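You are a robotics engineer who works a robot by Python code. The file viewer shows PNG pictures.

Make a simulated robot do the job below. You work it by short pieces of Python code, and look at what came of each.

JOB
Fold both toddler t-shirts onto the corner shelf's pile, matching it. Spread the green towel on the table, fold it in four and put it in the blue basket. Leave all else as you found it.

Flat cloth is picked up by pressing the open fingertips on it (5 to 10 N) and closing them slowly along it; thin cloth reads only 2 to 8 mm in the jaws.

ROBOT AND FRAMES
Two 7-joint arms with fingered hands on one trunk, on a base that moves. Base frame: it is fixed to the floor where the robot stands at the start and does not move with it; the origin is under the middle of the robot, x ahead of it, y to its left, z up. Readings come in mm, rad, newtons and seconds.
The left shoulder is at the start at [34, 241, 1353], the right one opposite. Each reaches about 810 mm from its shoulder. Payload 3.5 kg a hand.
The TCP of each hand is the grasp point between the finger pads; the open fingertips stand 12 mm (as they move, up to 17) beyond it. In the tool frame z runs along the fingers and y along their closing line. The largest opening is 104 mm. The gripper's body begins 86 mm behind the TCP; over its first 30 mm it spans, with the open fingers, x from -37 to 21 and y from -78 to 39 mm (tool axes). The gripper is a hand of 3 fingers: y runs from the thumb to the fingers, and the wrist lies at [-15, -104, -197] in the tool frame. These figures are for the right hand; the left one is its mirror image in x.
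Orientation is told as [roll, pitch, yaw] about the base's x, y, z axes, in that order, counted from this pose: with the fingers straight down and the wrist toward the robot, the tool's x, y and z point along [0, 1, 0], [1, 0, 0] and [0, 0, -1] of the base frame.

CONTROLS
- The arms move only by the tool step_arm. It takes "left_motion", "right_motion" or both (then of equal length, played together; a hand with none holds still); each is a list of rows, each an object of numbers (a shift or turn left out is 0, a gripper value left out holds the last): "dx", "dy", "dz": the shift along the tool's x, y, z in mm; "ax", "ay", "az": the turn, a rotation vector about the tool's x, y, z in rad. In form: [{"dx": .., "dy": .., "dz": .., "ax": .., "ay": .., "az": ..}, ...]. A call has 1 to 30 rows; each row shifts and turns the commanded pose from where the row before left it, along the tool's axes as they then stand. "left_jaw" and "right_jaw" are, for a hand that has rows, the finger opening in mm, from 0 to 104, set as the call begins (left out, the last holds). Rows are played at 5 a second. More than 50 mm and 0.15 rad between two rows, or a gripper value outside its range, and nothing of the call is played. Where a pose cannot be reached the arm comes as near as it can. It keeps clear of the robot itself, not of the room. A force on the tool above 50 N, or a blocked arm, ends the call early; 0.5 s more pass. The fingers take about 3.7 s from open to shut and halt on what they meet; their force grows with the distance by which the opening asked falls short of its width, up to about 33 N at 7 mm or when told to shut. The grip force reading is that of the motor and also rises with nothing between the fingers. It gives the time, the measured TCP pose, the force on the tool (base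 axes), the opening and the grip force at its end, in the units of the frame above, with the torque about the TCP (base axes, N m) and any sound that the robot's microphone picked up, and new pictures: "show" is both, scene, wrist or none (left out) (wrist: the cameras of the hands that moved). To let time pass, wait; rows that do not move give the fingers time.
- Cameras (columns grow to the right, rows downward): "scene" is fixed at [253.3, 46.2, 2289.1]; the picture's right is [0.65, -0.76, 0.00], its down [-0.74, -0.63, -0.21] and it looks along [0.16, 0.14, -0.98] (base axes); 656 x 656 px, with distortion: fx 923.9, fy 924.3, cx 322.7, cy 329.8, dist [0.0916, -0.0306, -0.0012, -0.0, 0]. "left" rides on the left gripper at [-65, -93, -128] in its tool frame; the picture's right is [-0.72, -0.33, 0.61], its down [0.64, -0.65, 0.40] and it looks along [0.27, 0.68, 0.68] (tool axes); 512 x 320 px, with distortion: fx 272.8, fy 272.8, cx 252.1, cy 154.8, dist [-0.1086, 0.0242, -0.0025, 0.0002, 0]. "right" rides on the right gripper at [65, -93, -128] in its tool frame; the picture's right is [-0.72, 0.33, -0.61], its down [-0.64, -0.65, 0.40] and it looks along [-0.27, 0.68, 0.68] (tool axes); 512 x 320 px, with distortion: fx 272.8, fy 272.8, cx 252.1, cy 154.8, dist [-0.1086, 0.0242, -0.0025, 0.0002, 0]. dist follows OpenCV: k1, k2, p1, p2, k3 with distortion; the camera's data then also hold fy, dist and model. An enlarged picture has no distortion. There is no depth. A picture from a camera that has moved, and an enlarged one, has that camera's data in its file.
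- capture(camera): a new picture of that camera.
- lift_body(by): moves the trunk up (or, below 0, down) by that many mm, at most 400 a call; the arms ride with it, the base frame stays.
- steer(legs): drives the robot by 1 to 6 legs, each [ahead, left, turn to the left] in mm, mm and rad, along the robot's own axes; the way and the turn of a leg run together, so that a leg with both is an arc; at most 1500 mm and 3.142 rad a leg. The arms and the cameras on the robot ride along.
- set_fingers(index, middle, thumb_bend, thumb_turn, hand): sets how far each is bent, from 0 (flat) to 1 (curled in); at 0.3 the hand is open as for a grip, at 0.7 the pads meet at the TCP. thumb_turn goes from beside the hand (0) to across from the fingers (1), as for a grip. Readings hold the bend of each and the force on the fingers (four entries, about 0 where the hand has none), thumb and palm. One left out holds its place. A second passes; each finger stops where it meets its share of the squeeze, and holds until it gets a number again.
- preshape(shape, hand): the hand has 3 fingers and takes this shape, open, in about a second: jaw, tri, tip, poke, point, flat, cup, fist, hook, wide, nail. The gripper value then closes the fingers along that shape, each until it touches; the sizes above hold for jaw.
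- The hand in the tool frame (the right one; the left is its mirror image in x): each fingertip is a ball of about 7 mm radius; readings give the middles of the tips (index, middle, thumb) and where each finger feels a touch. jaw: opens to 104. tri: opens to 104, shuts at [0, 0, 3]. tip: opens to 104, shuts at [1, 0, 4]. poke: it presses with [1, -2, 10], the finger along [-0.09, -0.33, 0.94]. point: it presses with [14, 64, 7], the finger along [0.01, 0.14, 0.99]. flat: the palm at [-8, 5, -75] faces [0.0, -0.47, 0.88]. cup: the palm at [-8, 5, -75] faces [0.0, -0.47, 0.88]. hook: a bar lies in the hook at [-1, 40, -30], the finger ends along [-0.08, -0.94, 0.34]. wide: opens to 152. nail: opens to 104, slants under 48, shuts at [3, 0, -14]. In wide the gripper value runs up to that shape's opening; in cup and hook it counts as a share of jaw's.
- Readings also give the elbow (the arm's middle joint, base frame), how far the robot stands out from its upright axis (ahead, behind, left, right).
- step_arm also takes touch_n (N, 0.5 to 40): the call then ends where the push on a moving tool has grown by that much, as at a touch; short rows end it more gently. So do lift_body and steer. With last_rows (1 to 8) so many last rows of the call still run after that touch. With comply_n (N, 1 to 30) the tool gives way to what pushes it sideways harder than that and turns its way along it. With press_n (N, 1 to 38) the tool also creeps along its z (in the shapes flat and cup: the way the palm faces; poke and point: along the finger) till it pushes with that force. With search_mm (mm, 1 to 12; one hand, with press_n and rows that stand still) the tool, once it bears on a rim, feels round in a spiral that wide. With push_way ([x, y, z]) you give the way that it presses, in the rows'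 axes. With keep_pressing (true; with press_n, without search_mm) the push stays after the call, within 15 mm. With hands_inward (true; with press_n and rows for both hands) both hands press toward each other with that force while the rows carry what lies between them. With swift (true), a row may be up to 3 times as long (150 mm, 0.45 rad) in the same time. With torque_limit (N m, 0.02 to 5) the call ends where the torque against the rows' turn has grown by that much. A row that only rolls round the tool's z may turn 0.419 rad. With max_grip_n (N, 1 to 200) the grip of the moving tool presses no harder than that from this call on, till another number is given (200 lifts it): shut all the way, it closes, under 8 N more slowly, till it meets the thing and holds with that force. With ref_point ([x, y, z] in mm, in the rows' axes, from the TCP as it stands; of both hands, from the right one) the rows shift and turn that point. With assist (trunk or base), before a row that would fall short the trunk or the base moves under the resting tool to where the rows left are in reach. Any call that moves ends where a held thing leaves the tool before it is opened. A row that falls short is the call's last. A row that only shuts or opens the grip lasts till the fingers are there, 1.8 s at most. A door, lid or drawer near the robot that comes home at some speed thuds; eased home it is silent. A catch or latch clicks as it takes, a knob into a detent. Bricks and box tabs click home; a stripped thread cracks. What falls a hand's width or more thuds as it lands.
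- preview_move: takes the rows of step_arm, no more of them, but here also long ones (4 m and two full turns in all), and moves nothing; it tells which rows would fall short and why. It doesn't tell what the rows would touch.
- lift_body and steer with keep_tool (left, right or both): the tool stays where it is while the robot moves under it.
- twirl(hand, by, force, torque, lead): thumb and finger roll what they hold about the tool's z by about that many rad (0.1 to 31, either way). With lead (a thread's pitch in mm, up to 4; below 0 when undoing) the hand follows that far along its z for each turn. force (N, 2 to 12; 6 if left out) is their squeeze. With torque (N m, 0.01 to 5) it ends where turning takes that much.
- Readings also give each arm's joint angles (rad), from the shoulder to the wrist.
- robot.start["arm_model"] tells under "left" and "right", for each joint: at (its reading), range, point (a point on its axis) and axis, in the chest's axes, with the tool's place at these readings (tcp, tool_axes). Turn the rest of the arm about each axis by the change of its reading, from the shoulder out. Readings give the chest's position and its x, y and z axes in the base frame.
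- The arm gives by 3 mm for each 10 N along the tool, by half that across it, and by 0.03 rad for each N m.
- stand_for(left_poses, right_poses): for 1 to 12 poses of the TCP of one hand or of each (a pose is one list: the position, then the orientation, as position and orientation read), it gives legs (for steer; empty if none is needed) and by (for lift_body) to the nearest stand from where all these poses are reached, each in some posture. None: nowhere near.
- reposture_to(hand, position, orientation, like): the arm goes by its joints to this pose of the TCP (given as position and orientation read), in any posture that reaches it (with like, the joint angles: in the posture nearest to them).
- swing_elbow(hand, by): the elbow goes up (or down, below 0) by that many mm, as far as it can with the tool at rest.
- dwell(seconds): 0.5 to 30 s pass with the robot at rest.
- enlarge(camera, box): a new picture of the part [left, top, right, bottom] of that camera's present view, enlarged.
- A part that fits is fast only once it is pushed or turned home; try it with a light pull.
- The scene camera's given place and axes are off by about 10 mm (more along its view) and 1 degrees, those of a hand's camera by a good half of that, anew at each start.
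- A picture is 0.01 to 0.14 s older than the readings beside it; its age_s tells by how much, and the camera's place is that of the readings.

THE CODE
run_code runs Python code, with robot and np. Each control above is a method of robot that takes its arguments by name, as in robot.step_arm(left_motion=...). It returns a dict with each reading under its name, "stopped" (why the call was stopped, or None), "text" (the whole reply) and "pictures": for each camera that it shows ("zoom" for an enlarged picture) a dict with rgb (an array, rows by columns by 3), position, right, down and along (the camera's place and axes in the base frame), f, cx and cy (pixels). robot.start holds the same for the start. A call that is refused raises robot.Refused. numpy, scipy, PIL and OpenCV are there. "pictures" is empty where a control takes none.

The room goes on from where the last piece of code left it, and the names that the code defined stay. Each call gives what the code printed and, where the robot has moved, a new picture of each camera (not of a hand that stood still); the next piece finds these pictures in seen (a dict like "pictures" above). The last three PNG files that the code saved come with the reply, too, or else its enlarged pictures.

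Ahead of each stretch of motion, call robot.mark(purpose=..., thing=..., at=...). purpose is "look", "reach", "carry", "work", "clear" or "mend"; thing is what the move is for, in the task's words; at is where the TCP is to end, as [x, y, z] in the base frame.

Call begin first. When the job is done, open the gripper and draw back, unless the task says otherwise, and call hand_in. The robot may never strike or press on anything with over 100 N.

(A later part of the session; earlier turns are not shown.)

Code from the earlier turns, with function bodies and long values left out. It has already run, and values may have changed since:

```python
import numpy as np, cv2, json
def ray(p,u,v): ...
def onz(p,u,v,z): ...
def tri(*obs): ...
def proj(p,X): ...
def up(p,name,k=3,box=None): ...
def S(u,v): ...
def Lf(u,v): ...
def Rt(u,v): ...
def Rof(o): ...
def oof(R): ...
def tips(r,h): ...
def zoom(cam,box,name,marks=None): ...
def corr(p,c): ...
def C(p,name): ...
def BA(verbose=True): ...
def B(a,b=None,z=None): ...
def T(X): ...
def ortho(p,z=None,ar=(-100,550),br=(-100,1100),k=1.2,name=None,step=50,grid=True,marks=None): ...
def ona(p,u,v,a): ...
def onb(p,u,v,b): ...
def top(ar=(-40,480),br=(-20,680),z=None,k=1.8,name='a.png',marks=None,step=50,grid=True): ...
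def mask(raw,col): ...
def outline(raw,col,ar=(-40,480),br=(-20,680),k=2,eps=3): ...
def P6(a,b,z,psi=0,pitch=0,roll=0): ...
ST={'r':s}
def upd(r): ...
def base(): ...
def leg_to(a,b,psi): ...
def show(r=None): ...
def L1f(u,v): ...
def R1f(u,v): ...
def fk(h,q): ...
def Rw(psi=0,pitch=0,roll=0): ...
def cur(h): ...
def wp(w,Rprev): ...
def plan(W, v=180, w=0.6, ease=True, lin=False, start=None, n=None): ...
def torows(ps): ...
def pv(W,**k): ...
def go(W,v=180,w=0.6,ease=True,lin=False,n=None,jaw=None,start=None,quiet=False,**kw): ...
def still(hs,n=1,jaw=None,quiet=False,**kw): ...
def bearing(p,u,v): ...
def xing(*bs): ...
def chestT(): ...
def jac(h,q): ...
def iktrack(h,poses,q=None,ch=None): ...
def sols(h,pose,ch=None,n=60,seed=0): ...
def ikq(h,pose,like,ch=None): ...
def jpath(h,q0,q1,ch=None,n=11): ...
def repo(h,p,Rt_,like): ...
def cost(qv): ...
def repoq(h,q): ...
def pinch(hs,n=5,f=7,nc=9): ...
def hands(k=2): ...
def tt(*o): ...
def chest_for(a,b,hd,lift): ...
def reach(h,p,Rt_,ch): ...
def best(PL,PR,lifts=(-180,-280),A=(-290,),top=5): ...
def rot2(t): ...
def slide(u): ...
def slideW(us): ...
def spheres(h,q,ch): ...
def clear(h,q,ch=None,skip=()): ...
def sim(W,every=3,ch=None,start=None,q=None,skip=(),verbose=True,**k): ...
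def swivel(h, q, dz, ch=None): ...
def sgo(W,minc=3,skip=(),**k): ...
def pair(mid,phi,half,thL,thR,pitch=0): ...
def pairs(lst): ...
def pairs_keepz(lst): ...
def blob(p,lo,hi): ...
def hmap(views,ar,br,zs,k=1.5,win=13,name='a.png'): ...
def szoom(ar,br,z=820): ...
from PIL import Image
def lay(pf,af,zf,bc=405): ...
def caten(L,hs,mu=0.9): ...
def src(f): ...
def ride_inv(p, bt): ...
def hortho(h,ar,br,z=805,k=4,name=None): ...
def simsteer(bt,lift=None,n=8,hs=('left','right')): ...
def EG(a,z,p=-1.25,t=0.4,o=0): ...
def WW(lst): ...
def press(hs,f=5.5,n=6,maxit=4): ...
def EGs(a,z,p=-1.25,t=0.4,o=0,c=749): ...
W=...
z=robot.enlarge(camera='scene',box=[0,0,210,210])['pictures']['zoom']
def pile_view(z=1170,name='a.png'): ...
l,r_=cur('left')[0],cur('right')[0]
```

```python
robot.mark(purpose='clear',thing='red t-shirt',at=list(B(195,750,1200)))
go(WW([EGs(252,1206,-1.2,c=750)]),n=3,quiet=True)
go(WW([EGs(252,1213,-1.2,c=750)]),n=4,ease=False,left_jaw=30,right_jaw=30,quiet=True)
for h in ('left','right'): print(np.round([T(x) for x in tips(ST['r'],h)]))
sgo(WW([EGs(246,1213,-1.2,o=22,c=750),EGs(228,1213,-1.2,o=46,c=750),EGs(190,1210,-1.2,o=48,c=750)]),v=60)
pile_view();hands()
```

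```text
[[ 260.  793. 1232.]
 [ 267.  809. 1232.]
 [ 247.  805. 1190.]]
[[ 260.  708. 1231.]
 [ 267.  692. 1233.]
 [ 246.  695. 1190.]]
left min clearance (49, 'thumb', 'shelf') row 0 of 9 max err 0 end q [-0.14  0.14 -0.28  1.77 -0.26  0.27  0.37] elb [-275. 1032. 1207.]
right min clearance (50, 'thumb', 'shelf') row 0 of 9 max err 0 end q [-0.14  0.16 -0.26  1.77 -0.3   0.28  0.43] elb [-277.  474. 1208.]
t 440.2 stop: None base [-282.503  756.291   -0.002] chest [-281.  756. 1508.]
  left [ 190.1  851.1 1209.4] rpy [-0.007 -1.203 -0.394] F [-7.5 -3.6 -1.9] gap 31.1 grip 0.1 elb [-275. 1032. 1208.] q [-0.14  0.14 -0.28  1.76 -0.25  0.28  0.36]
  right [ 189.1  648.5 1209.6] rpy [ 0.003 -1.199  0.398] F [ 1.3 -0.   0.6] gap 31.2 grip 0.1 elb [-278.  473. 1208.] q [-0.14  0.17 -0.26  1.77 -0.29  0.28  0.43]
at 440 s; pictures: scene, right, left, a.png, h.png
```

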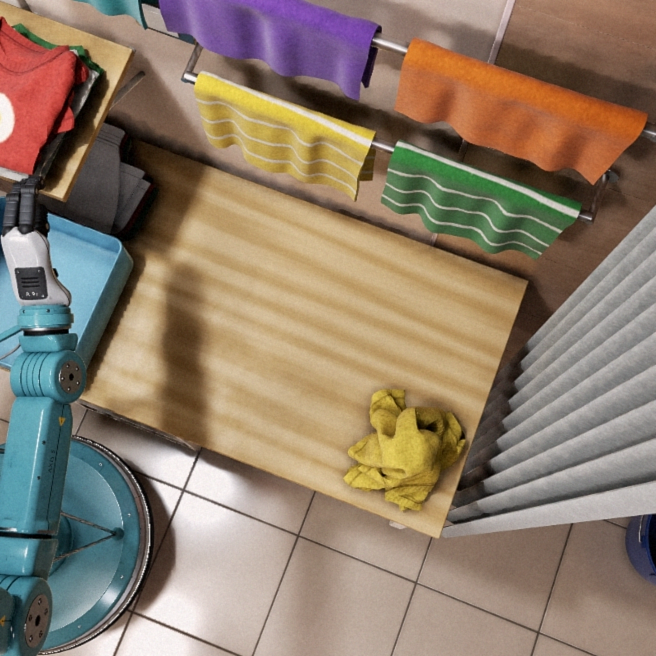

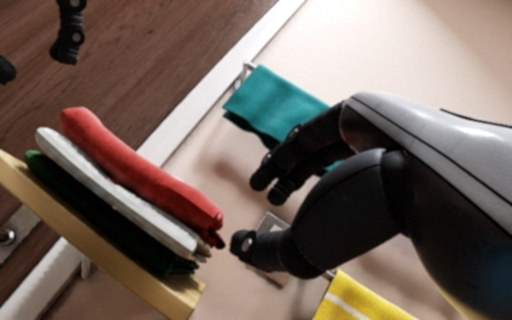

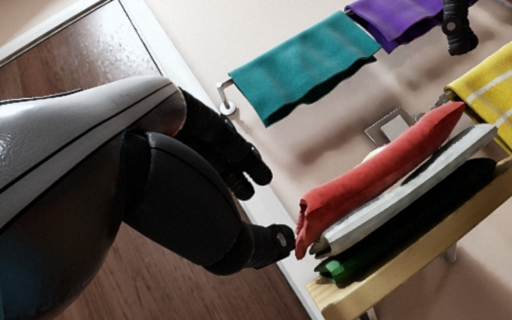

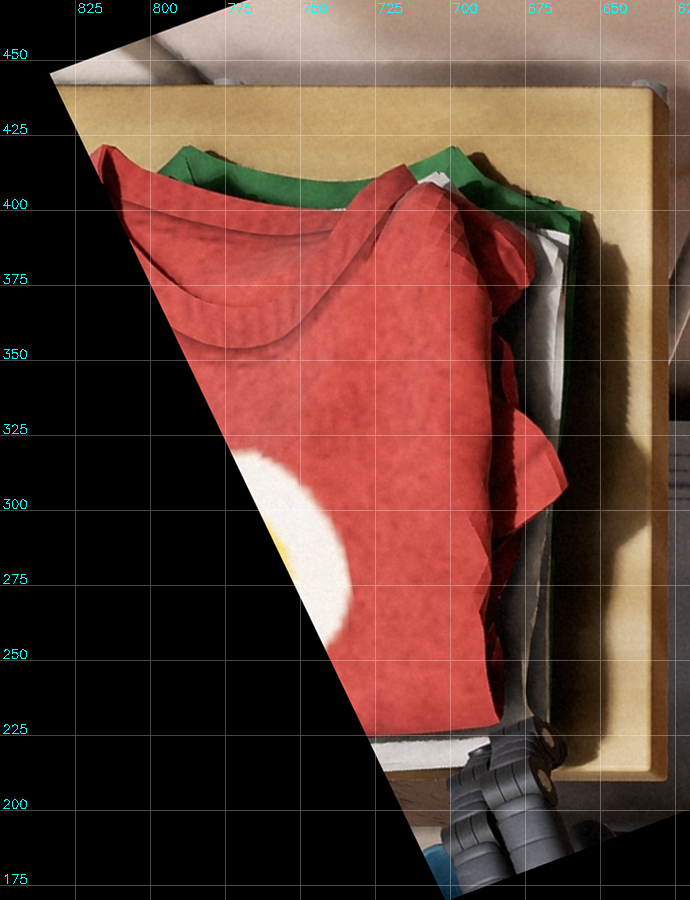

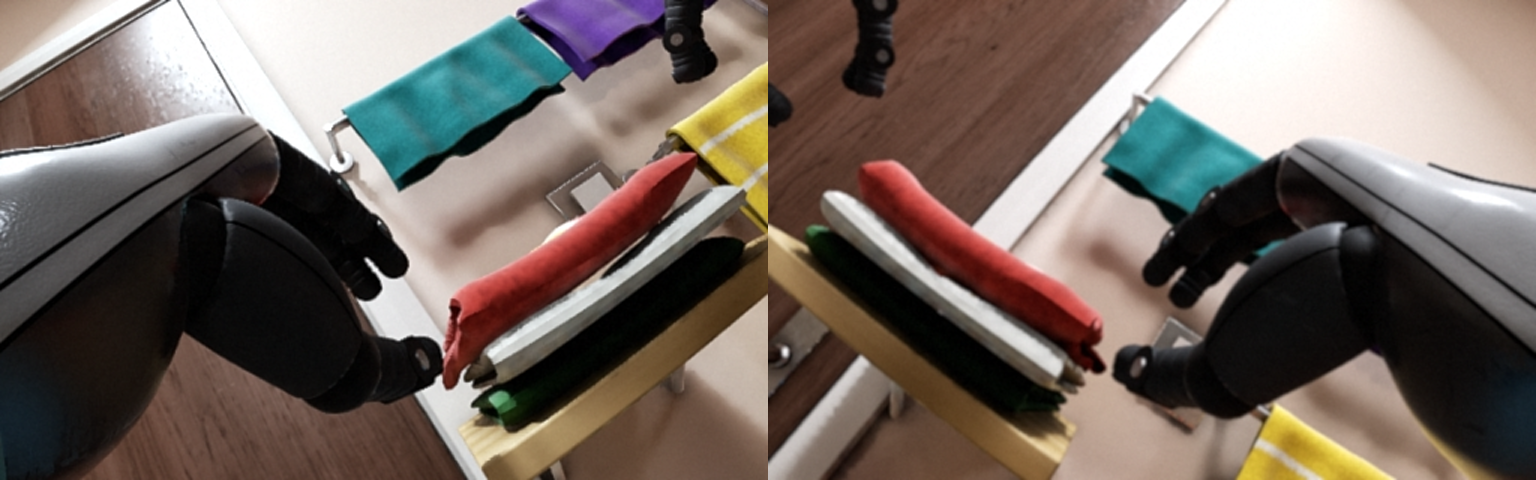

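```python
pr=robot.capture(camera='right')['pictures']['right'];pl=robot.capture(camera='left')['pictures']['left']
im=Image.new('RGB',(1840,880))
im.paste(Image.fromarray(pl['rgb'][90:310,282:512]).resize((920,880),Image.LANCZOS),(0,0))
im.paste(Image.fromarray(pr['rgb'][90:310,10:240]).resize((920,880),Image.LANCZOS),(920,0)); im.save('z.png')
print('white L',tt((pl,'left',328,247),(pr,'right',38,132)))
print('white R',tt((pl,'left',495,130),(pr,'right',195,250)))
print('green L',tt((pl,'left',340,278),(pr,'right',27,155)))
print('green R',tt((pl,'left',494,163),(pr,'right',175,272)))
print('red L',tt((pl,'left',305,203),(pr,'right',65,112)))
print('red R',tt((pl,'left',463,103),(pr,'right',221,218)))
```

```text
white L (array([ 227.,  830., 1170.]), [0.0, 0.0])
white R (array([ 226.,  670., 1167.]), [1.8, 1.8])
green L (array([ 242.,  833., 1149.]), [1.1, 1.1])
green R (array([ 247.,  675., 1146.]), [1.2, 1.2])
red L (array([ 226.,  825., 1199.]), [3.7, 3.7])
red R (array([ 230.,  668., 1198.]), [0.8, 0.8])
at 440 s; pictures: z.png
```

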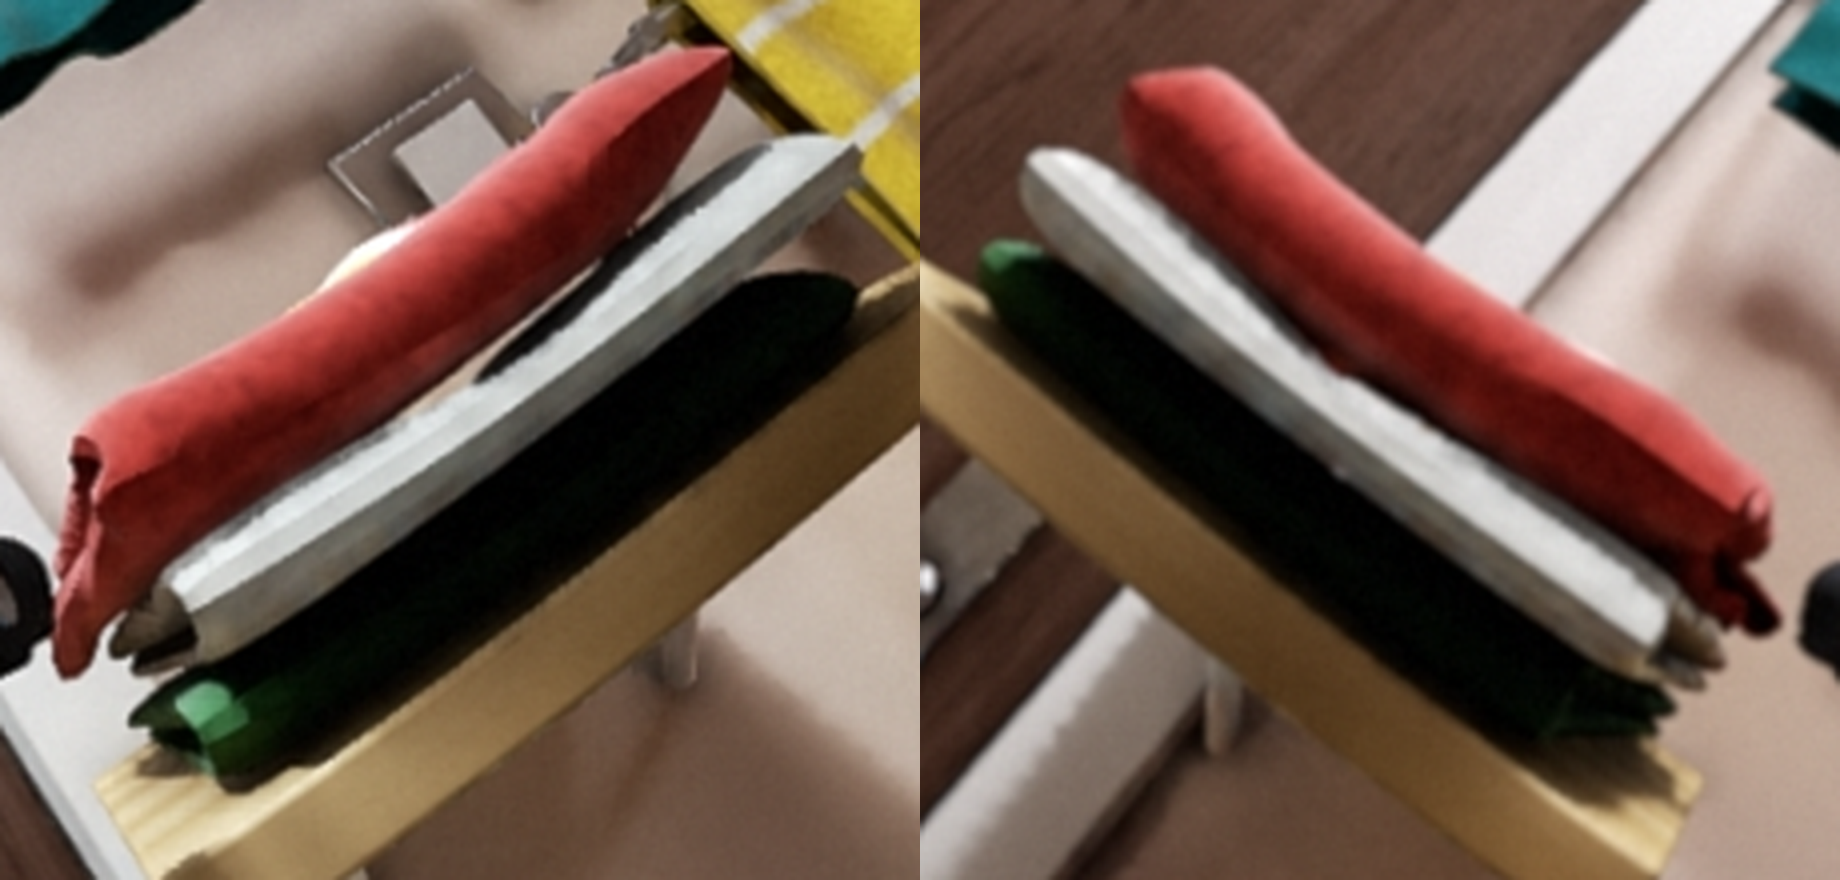

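```python
robot.mark(purpose='mend',thing='pile (white shirt back to its place)',at=list(B(244,750,1204)))
sgo(WW([EGs(192,1206,-1.2,o=15,c=750),EGs(212,1204,-1.2,o=-1,c=750)]),v=70,left_jaw=60,right_jaw=60,quiet=True)
for h in ('left','right'): print(np.round([T(x) for x in tips(ST['r'],h)]))
off=T(tips(ST['r'],'left')[2])-cur('left')[0]; print(off)
aT=233.5-off[0]; zT=1168-off[2]
go(WW([EGs(aT,zT,-1.2,o=-1,c=750)]),n=7,touch_n=8)
pile_view();hands()
```

```text
left min clearance (71, 'thumb', 'shelf') row 6 of 6 max err 0 end q [-0.05  0.01 -0.32  1.64 -0.29  0.28  0.29] elb [-251.  990. 1205.]
right min clearance (71, 'thumb', 'shelf') row 6 of 6 max err 0 end q [-0.06  0.03 -0.3   1.64 -0.33  0.29  0.36] elb [-252.  515. 1205.]
[[ 225.  789. 1237.]
 [ 232.  805. 1237.]
 [ 201.  805. 1167.]]
[[ 226.  711. 1237.]
 [ 233.  694. 1237.]
 [ 202.  695. 1168.]]
[-10.069   3.402 -36.959]
t 443.9 stop: None base [-282.503  756.291   -0.002] chest [-281.  756. 1508.]
  left [ 243.3  802.2 1204.6] rpy [ 0.01  -1.197 -0.41 ] F [-8.9 -4.2 -2.3] gap 59.4 grip 0.0 elb [-220.  989. 1208.] q [ 0.05  0.01 -0.32  1.53 -0.28  0.28  0.3 ]
  right [ 244.1  697.6 1204.6] rpy [ 0.005 -1.199  0.39 ] F [0.3 0.1 0.8] gap 58.0 grip 0.1 elb [-222.  519. 1208.] q [ 0.04  0.02 -0.3   1.54 -0.32  0.29  0.36]
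at 444 s; pictures: scene, right, left, a.png, h.png
```

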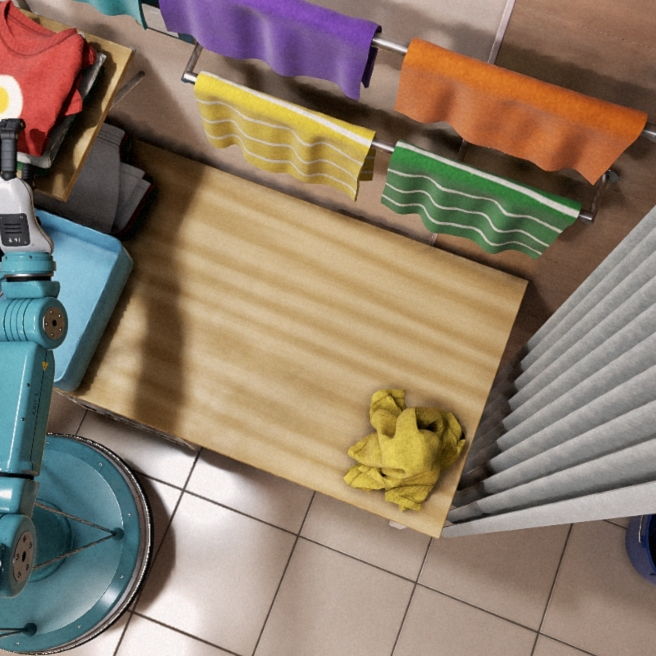

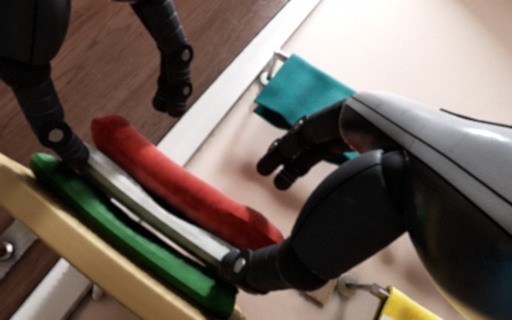

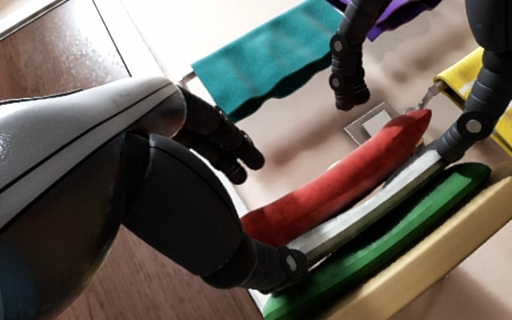

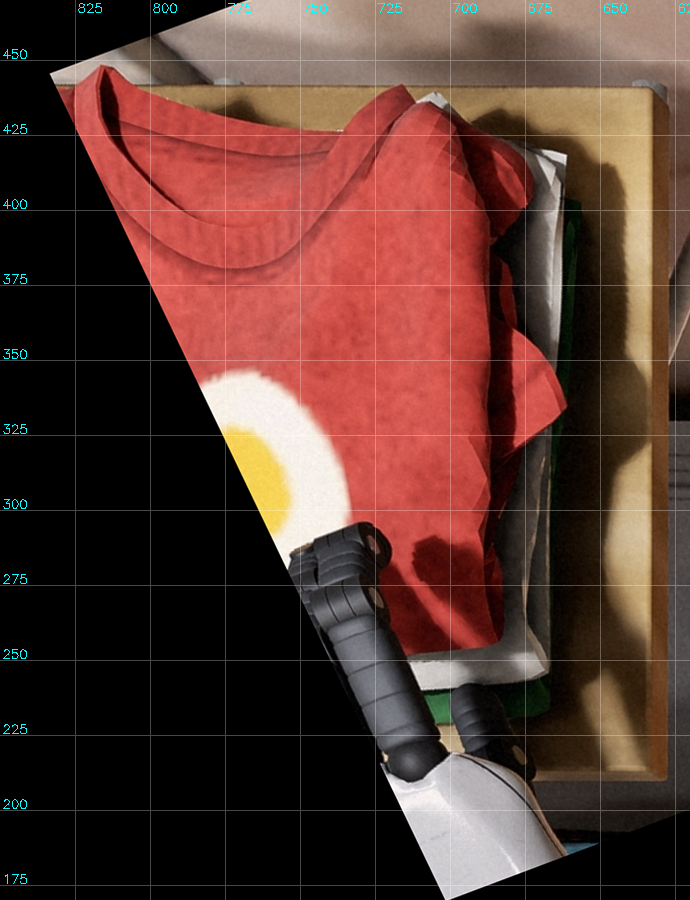

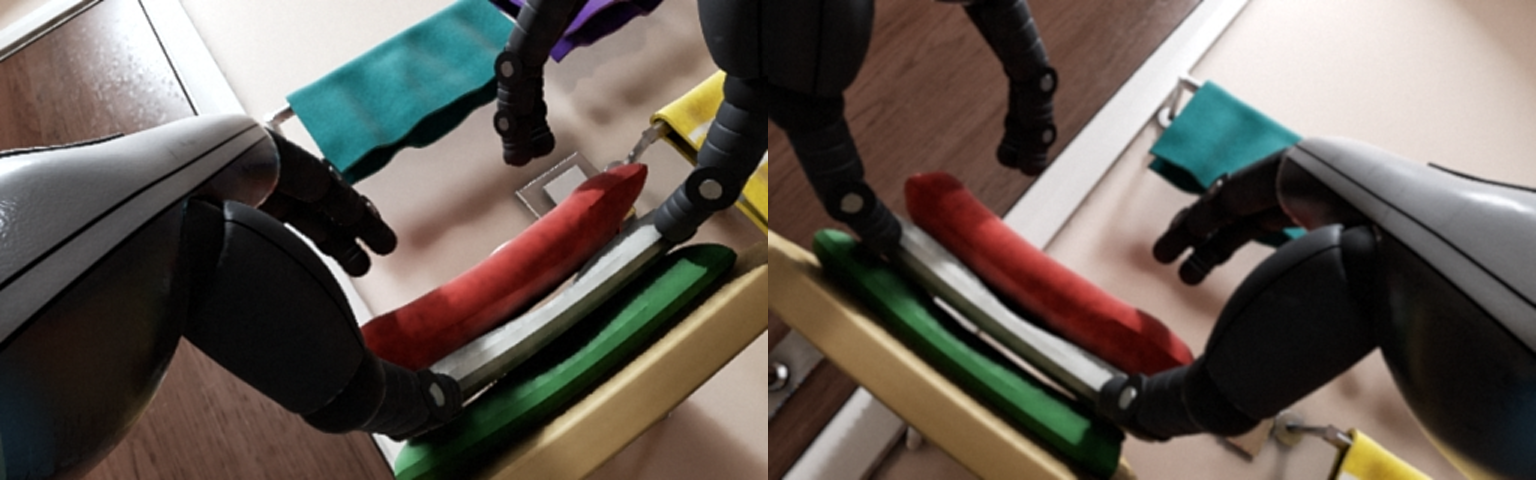

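```python
robot.mark(purpose='clear',thing='pile',at=list(B(130,750,1290)))
sgo(WW([EGs(195,1215,-1.15,o=5,c=750),EGs(150,1280,-0.6,o=35,c=750)]),v=140,left_jaw=40,right_jaw=40)
pile_view(1195);hands()
zoom('scene',[335,375,480,520],'y.png')
```

```text
left min clearance (48, 'thumb', 'shelf') row 0 of 8 max err 0 end q [ 0.14  0.34 -0.49  2.37  0.05 -1.08  0.35] elb [-196. 1085. 1226.]
right min clearance (47, 'thumb', 'shelf') row 0 of 8 max err 0 end q [ 0.17  0.44 -0.51  2.37  0.07 -1.06  0.43] elb [-192.  400. 1237.]
t 446.1 stop: None base [-282.503  756.291   -0.002] chest [-281.  756. 1508.]
  left [ 150.9  838.3 1280.5] rpy [-0.003 -0.599 -0.396] F [-4.2 -1.4 -1.1] gap 38.9 grip 0.1 elb [-195. 1084. 1225.] q [ 0.14  0.34 -0.49  2.36  0.06 -1.09  0.35]
  right [ 149.6  661.7 1279.9] rpy [-0.003 -0.606  0.404] F [ 0.9 -0.3 -0.9] gap 40.1 grip 0.1 elb [-193.  400. 1236.] q [ 0.16  0.44 -0.51  2.37  0.07 -1.05  0.43]
at 446 s; pictures: scene, right, left, a.png, h.png, y.png
```

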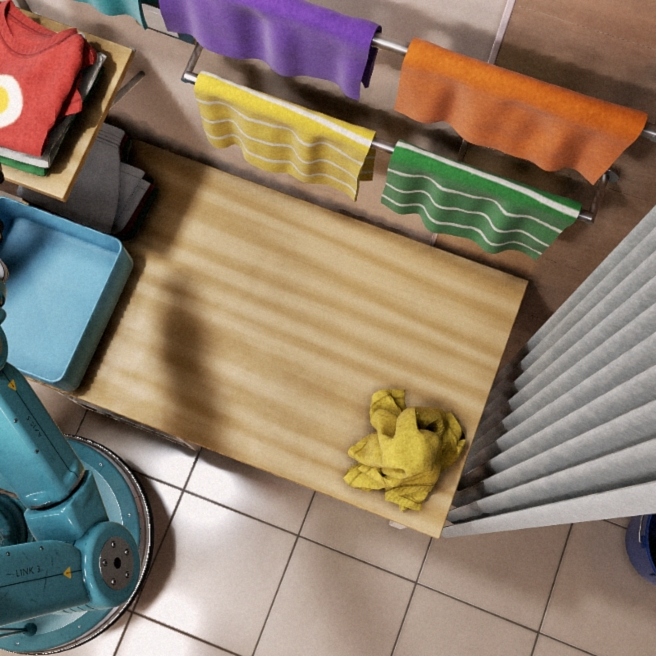

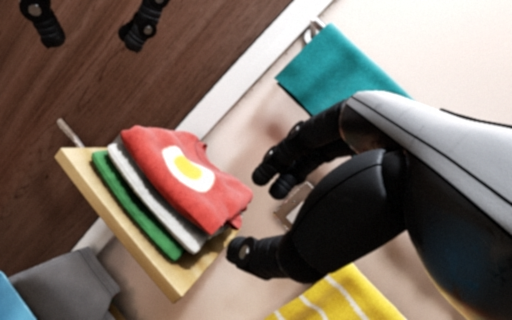

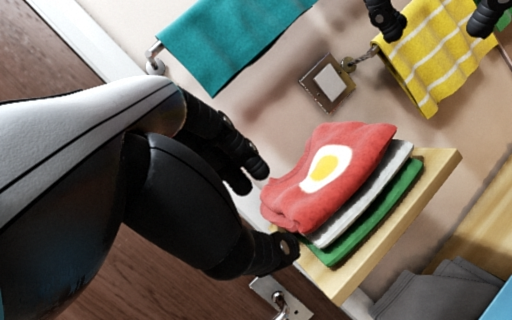

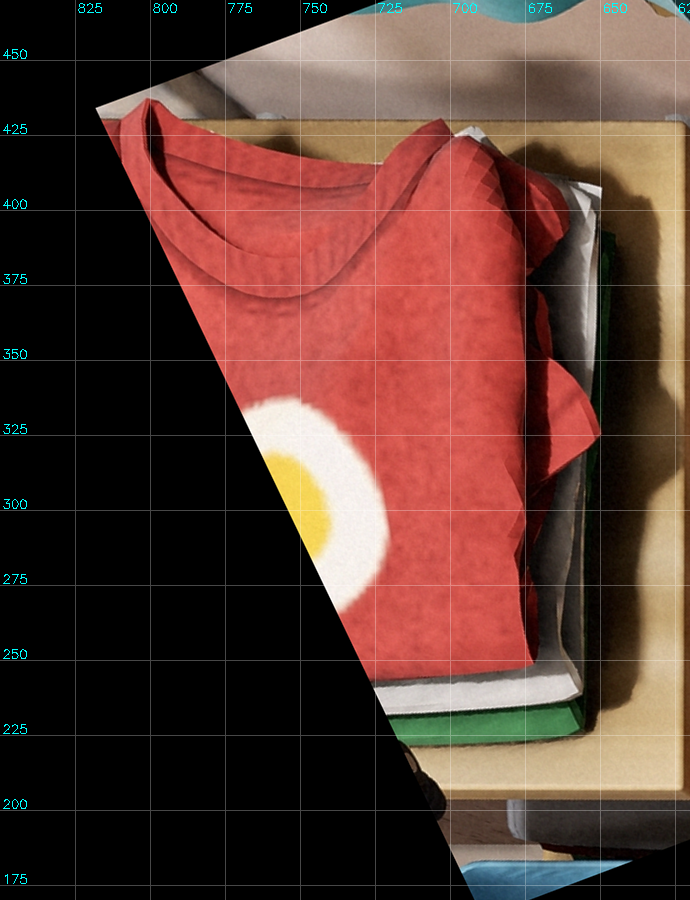

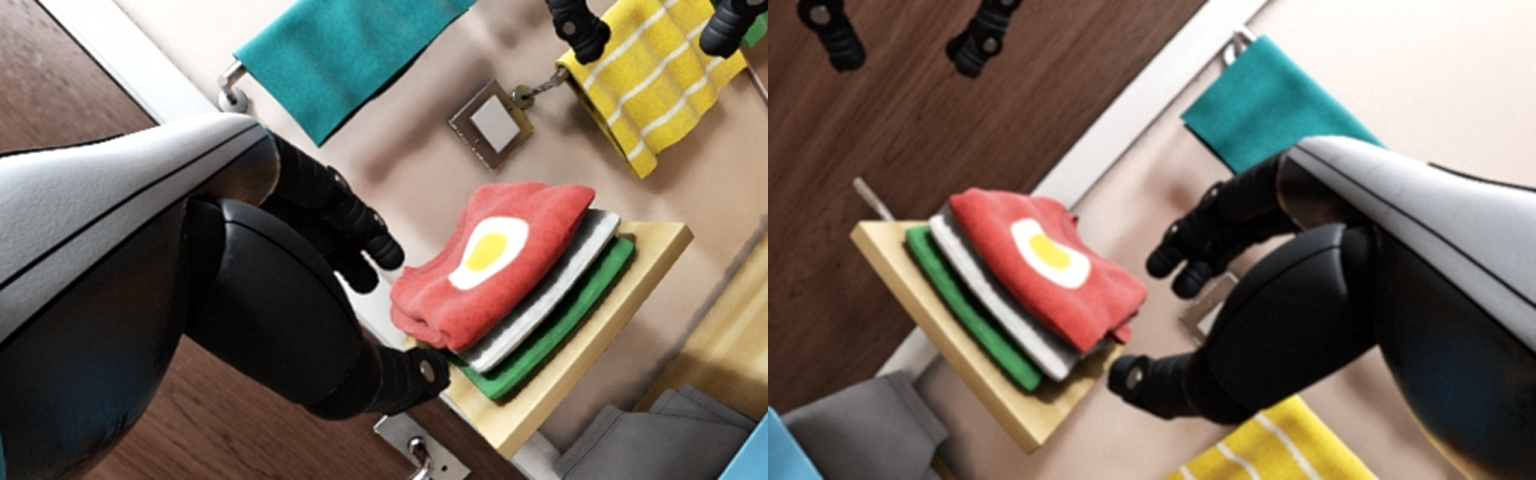

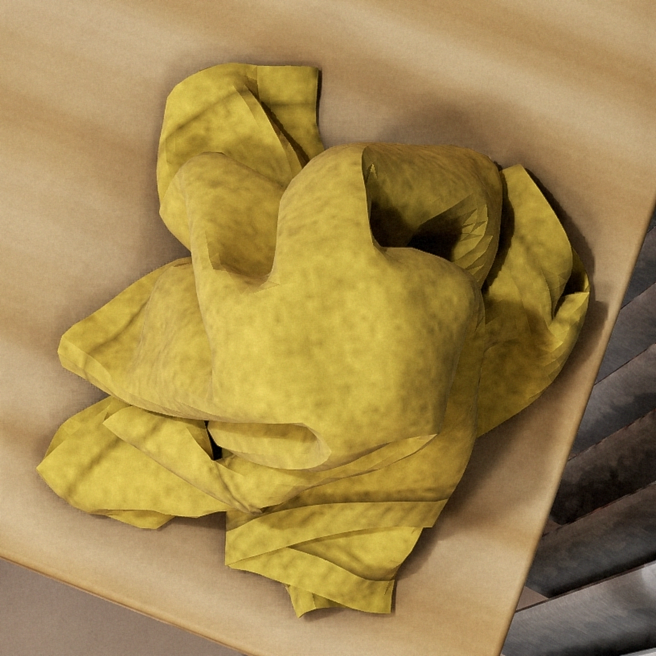

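```python
def bigzoom(box,name,k=2,gain=True):
    z=robot.enlarge(camera='scene',box=box)['pictures']['zoom']
    im=z['rgb'].astype(float)
    if gain:
        import cv2
        lab=cv2.cvtColor(z['rgb'],cv2.COLOR_RGB2LAB); lab[...,0]=cv2.createCLAHE(2.5,(4,4)).apply(lab[...,0]); im=cv2.cvtColor(lab,cv2.COLOR_LAB2RGB)
    Image.fromarray(im.astype(np.uint8)).resize((int(im.shape[1]*k),int(im.shape[0]*k)),Image.LANCZOS).save(name); return z
zA=bigzoom([340,440,440,520],'y1.png',1.8)
zB=bigzoom([360,380,470,480],'y2.png',1.8)
raw=top((-10,220),(-10,220),z=815,k=5,name='a.png',step=25)
```

```text
at 446 s; pictures: y1.png, y2.png, a.png
```

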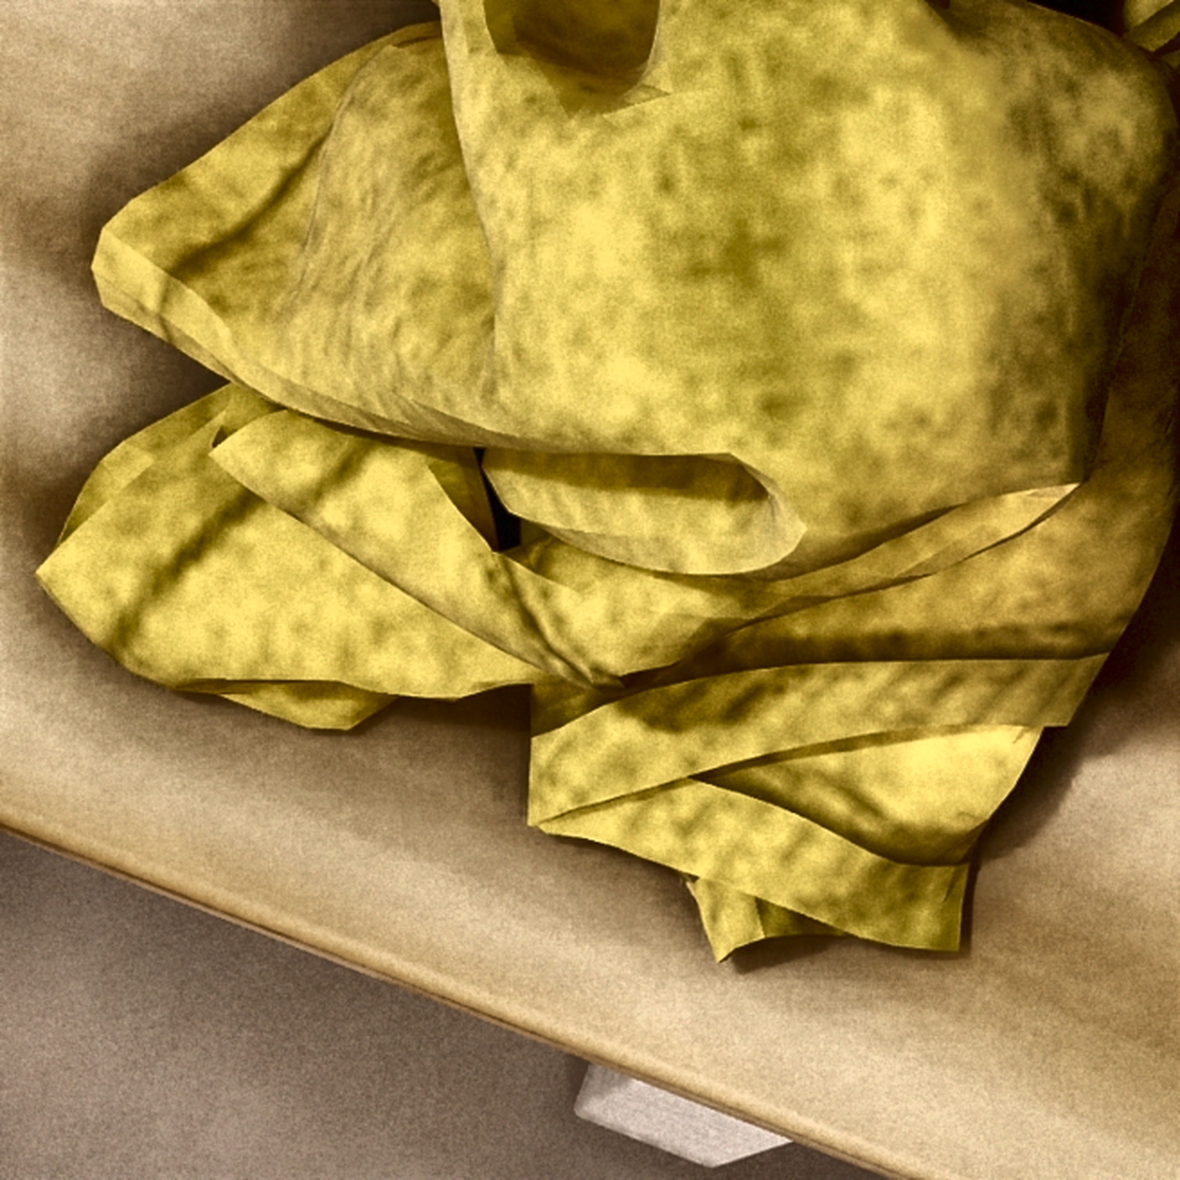

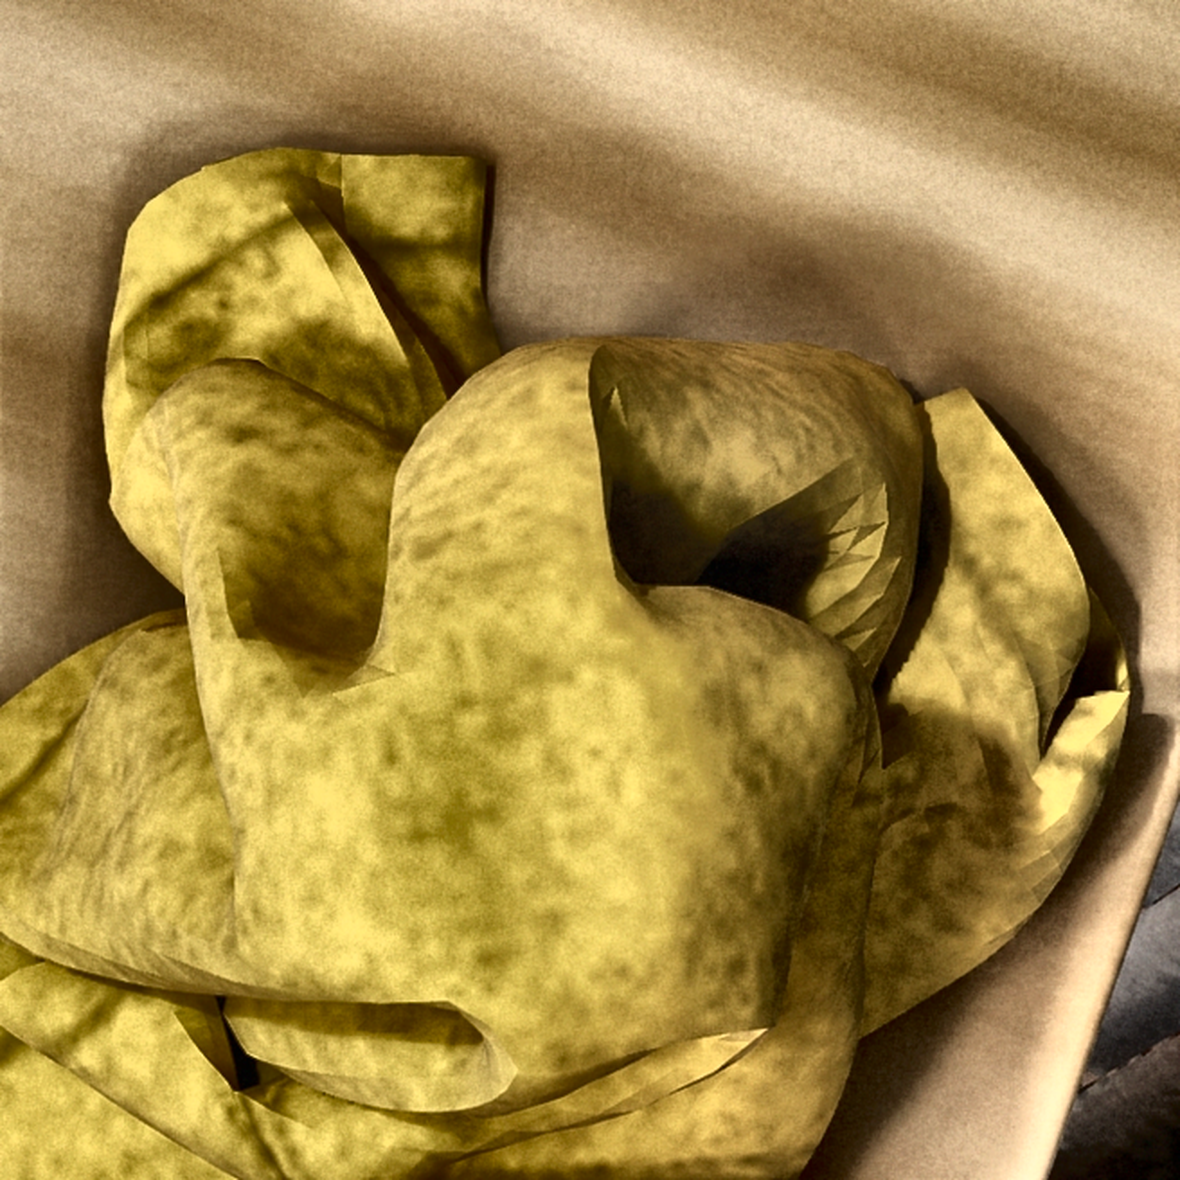

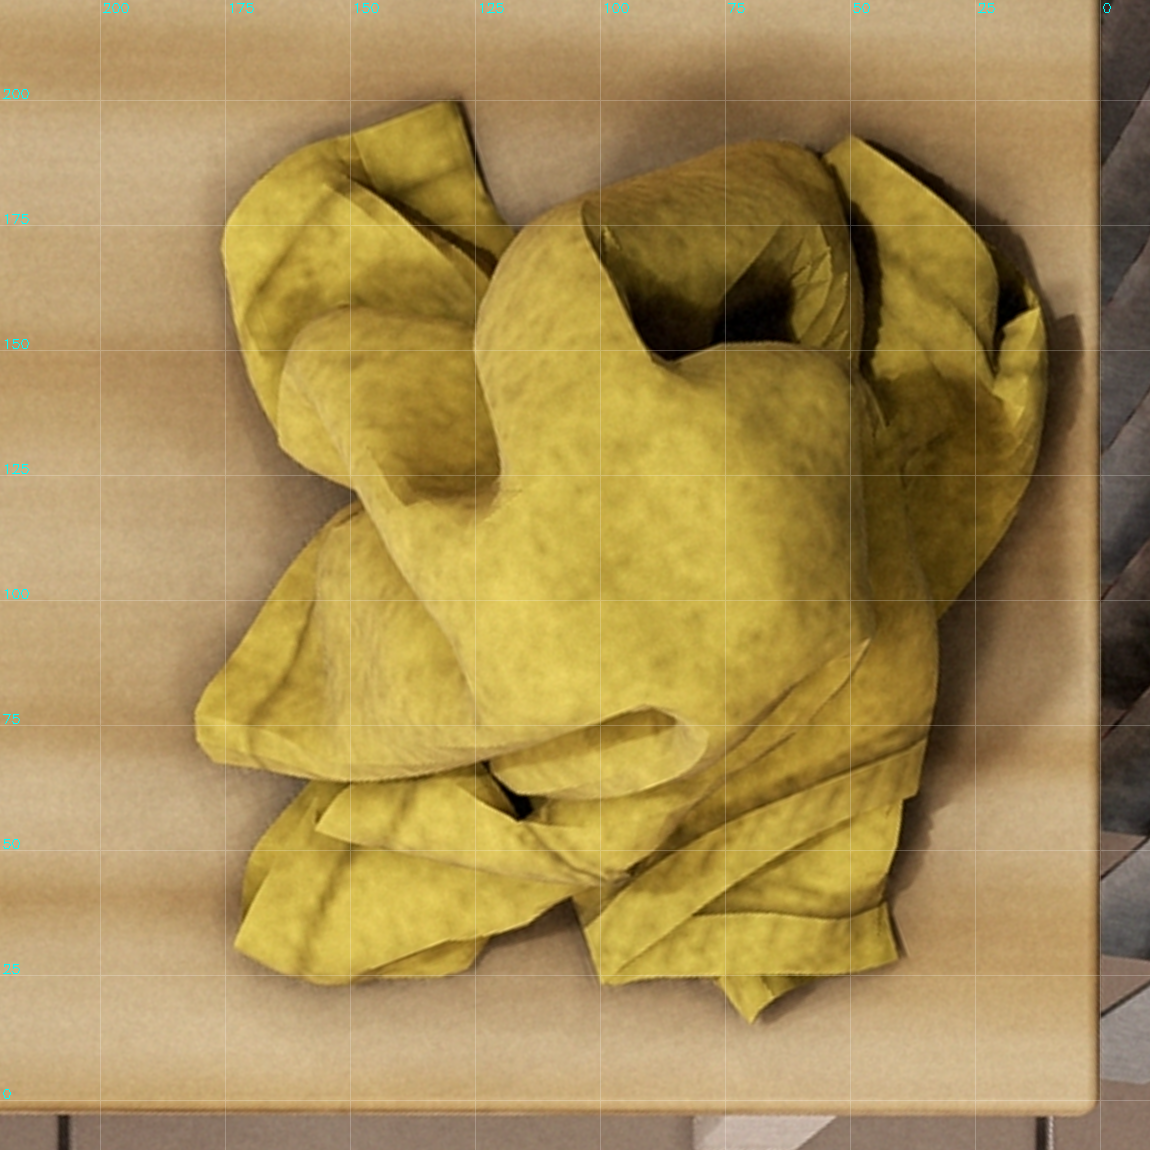

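```python
robot.mark(purpose='reach',thing='yellow t-shirt (sleeve)',at=list(B(42,140,830)))
upd(robot.steer(legs=[leg_to(-345,345,0)]));show()
upd(robot.lift_body(by=-270));show()
hands()
```

```text
t 449.3 stop: None base [-342.057  345.491   -0.001] chest [-343.  348. 1508.]
  left [  88.3  431.  1280.3] rpy [-0.003 -0.6   -0.394] F [-4.1 -1.9 -1. ] gap 38.9 grip 0.0 elb [-258.  676. 1225.] q [ 0.14  0.34 -0.49  2.37  0.05 -1.09  0.35]
  right [  87.8  254.6 1279.7] rpy [-0.003 -0.607  0.404] F [ 1.1  0.4 -0.8] gap 40.1 grip 0.2 elb [-255.   -8. 1236.] q [ 0.16  0.44 -0.51  2.37  0.07 -1.05  0.43]
t 453.2 stop: None base [-342.089  345.396   -0.001] chest [-308.  347. 1238.]
  left [  88.3  430.  1011. ] rpy [-0.003 -0.6   -0.394] F [-4.7 -1.4 -0.6] gap 38.9 grip 0.0 elb [-262.  657.  942.] q [ 0.1   0.27 -0.45  2.48  0.01 -1.12  0.25]
  right [  88.3  253.6 1010.5] rpy [-0.002 -0.607  0.404] F [0.  0.3 0. ] gap 40.1 grip 0.1 elb [-261.   16.  948.] q [ 0.11  0.35 -0.44  2.49  0.04 -1.09  0.3 ]
at 453 s; pictures: scene, right, left, h.png
```

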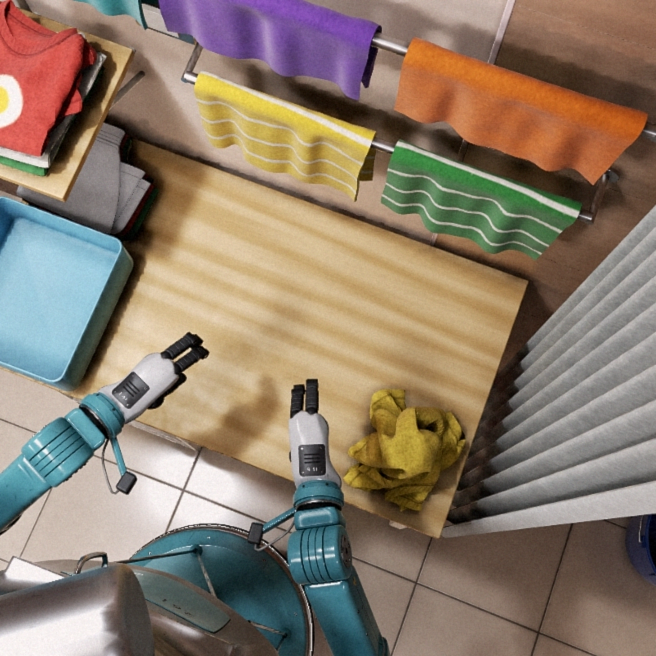

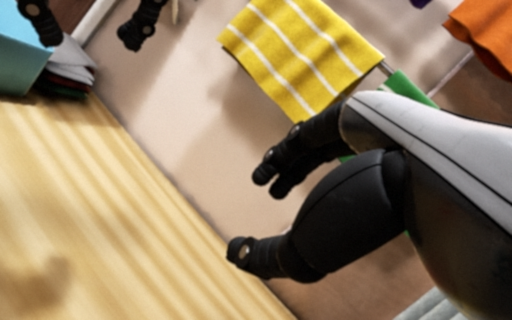

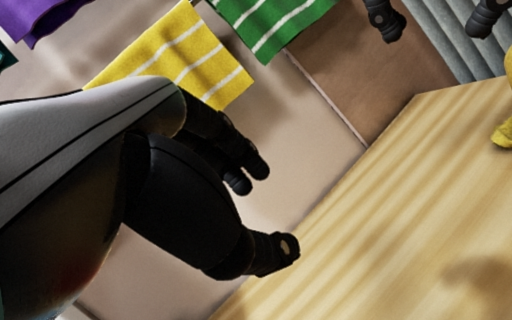

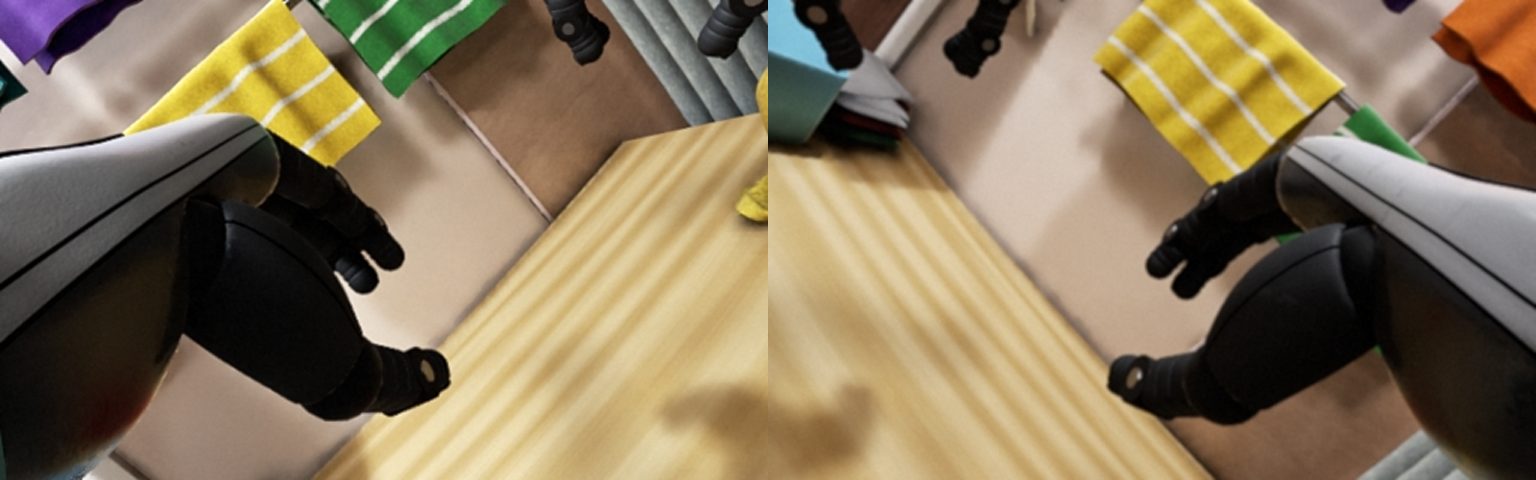

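```python
W={'left':[(70,470,990,-0.55,-0.5,0),(50,510,965,-0.7,-0.35,0)],'right':[(70,195,960,0.35,-0.3,0),(38,148,885,0.3,-0.05,0)]}
sgo(W,v=150,right_jaw=30,left_jaw=30)
pr=robot.capture(camera='right')['pictures']['right'];ps=robot.capture(camera='scene')['pictures']['scene']
Image.fromarray(pr['rgb']).resize((1536,960),Image.LANCZOS).save('z.png')
hortho('right',(-10,130),(20,220),z=815,k=5)
```

```text
left min clearance (117, 'thumb', 'basket') row 7 of 7 max err 0 end q [ 0.06  0.79 -0.22  2.44  0.77 -1.    0.09] elb [-268.  797. 1018.]
right min clearance (122, 'wrist', 'curtain') row 7 of 7 max err 0 end q [ 0.02  0.55 -0.28  2.37  0.34 -1.38  0.31] elb [-283.  -43.  973.]
t 455.0 stop: None base [-341.995  345.363   -0.001] chest [-308.  347. 1238.]
  left [ 50.1 510.1 964.8] rpy [ 0.    -0.351 -0.701] F [-2.7 -0.7  0.3] gap 29.9 grip 0.0 elb [-268.  797. 1019.] q [ 0.06  0.79 -0.22  2.44  0.77 -1.    0.09]
  right [ 37.  147.5 884.2] rpy [ 0.    -0.047  0.297] F [ 1.3 -0.  -1.1] gap 30.4 grip 0.0 elb [-285.  -43.  972.] q [ 0.01  0.55 -0.28  2.37  0.34 -1.38  0.31]
at 455 s; pictures: scene, right, left, z.png, or.png
```

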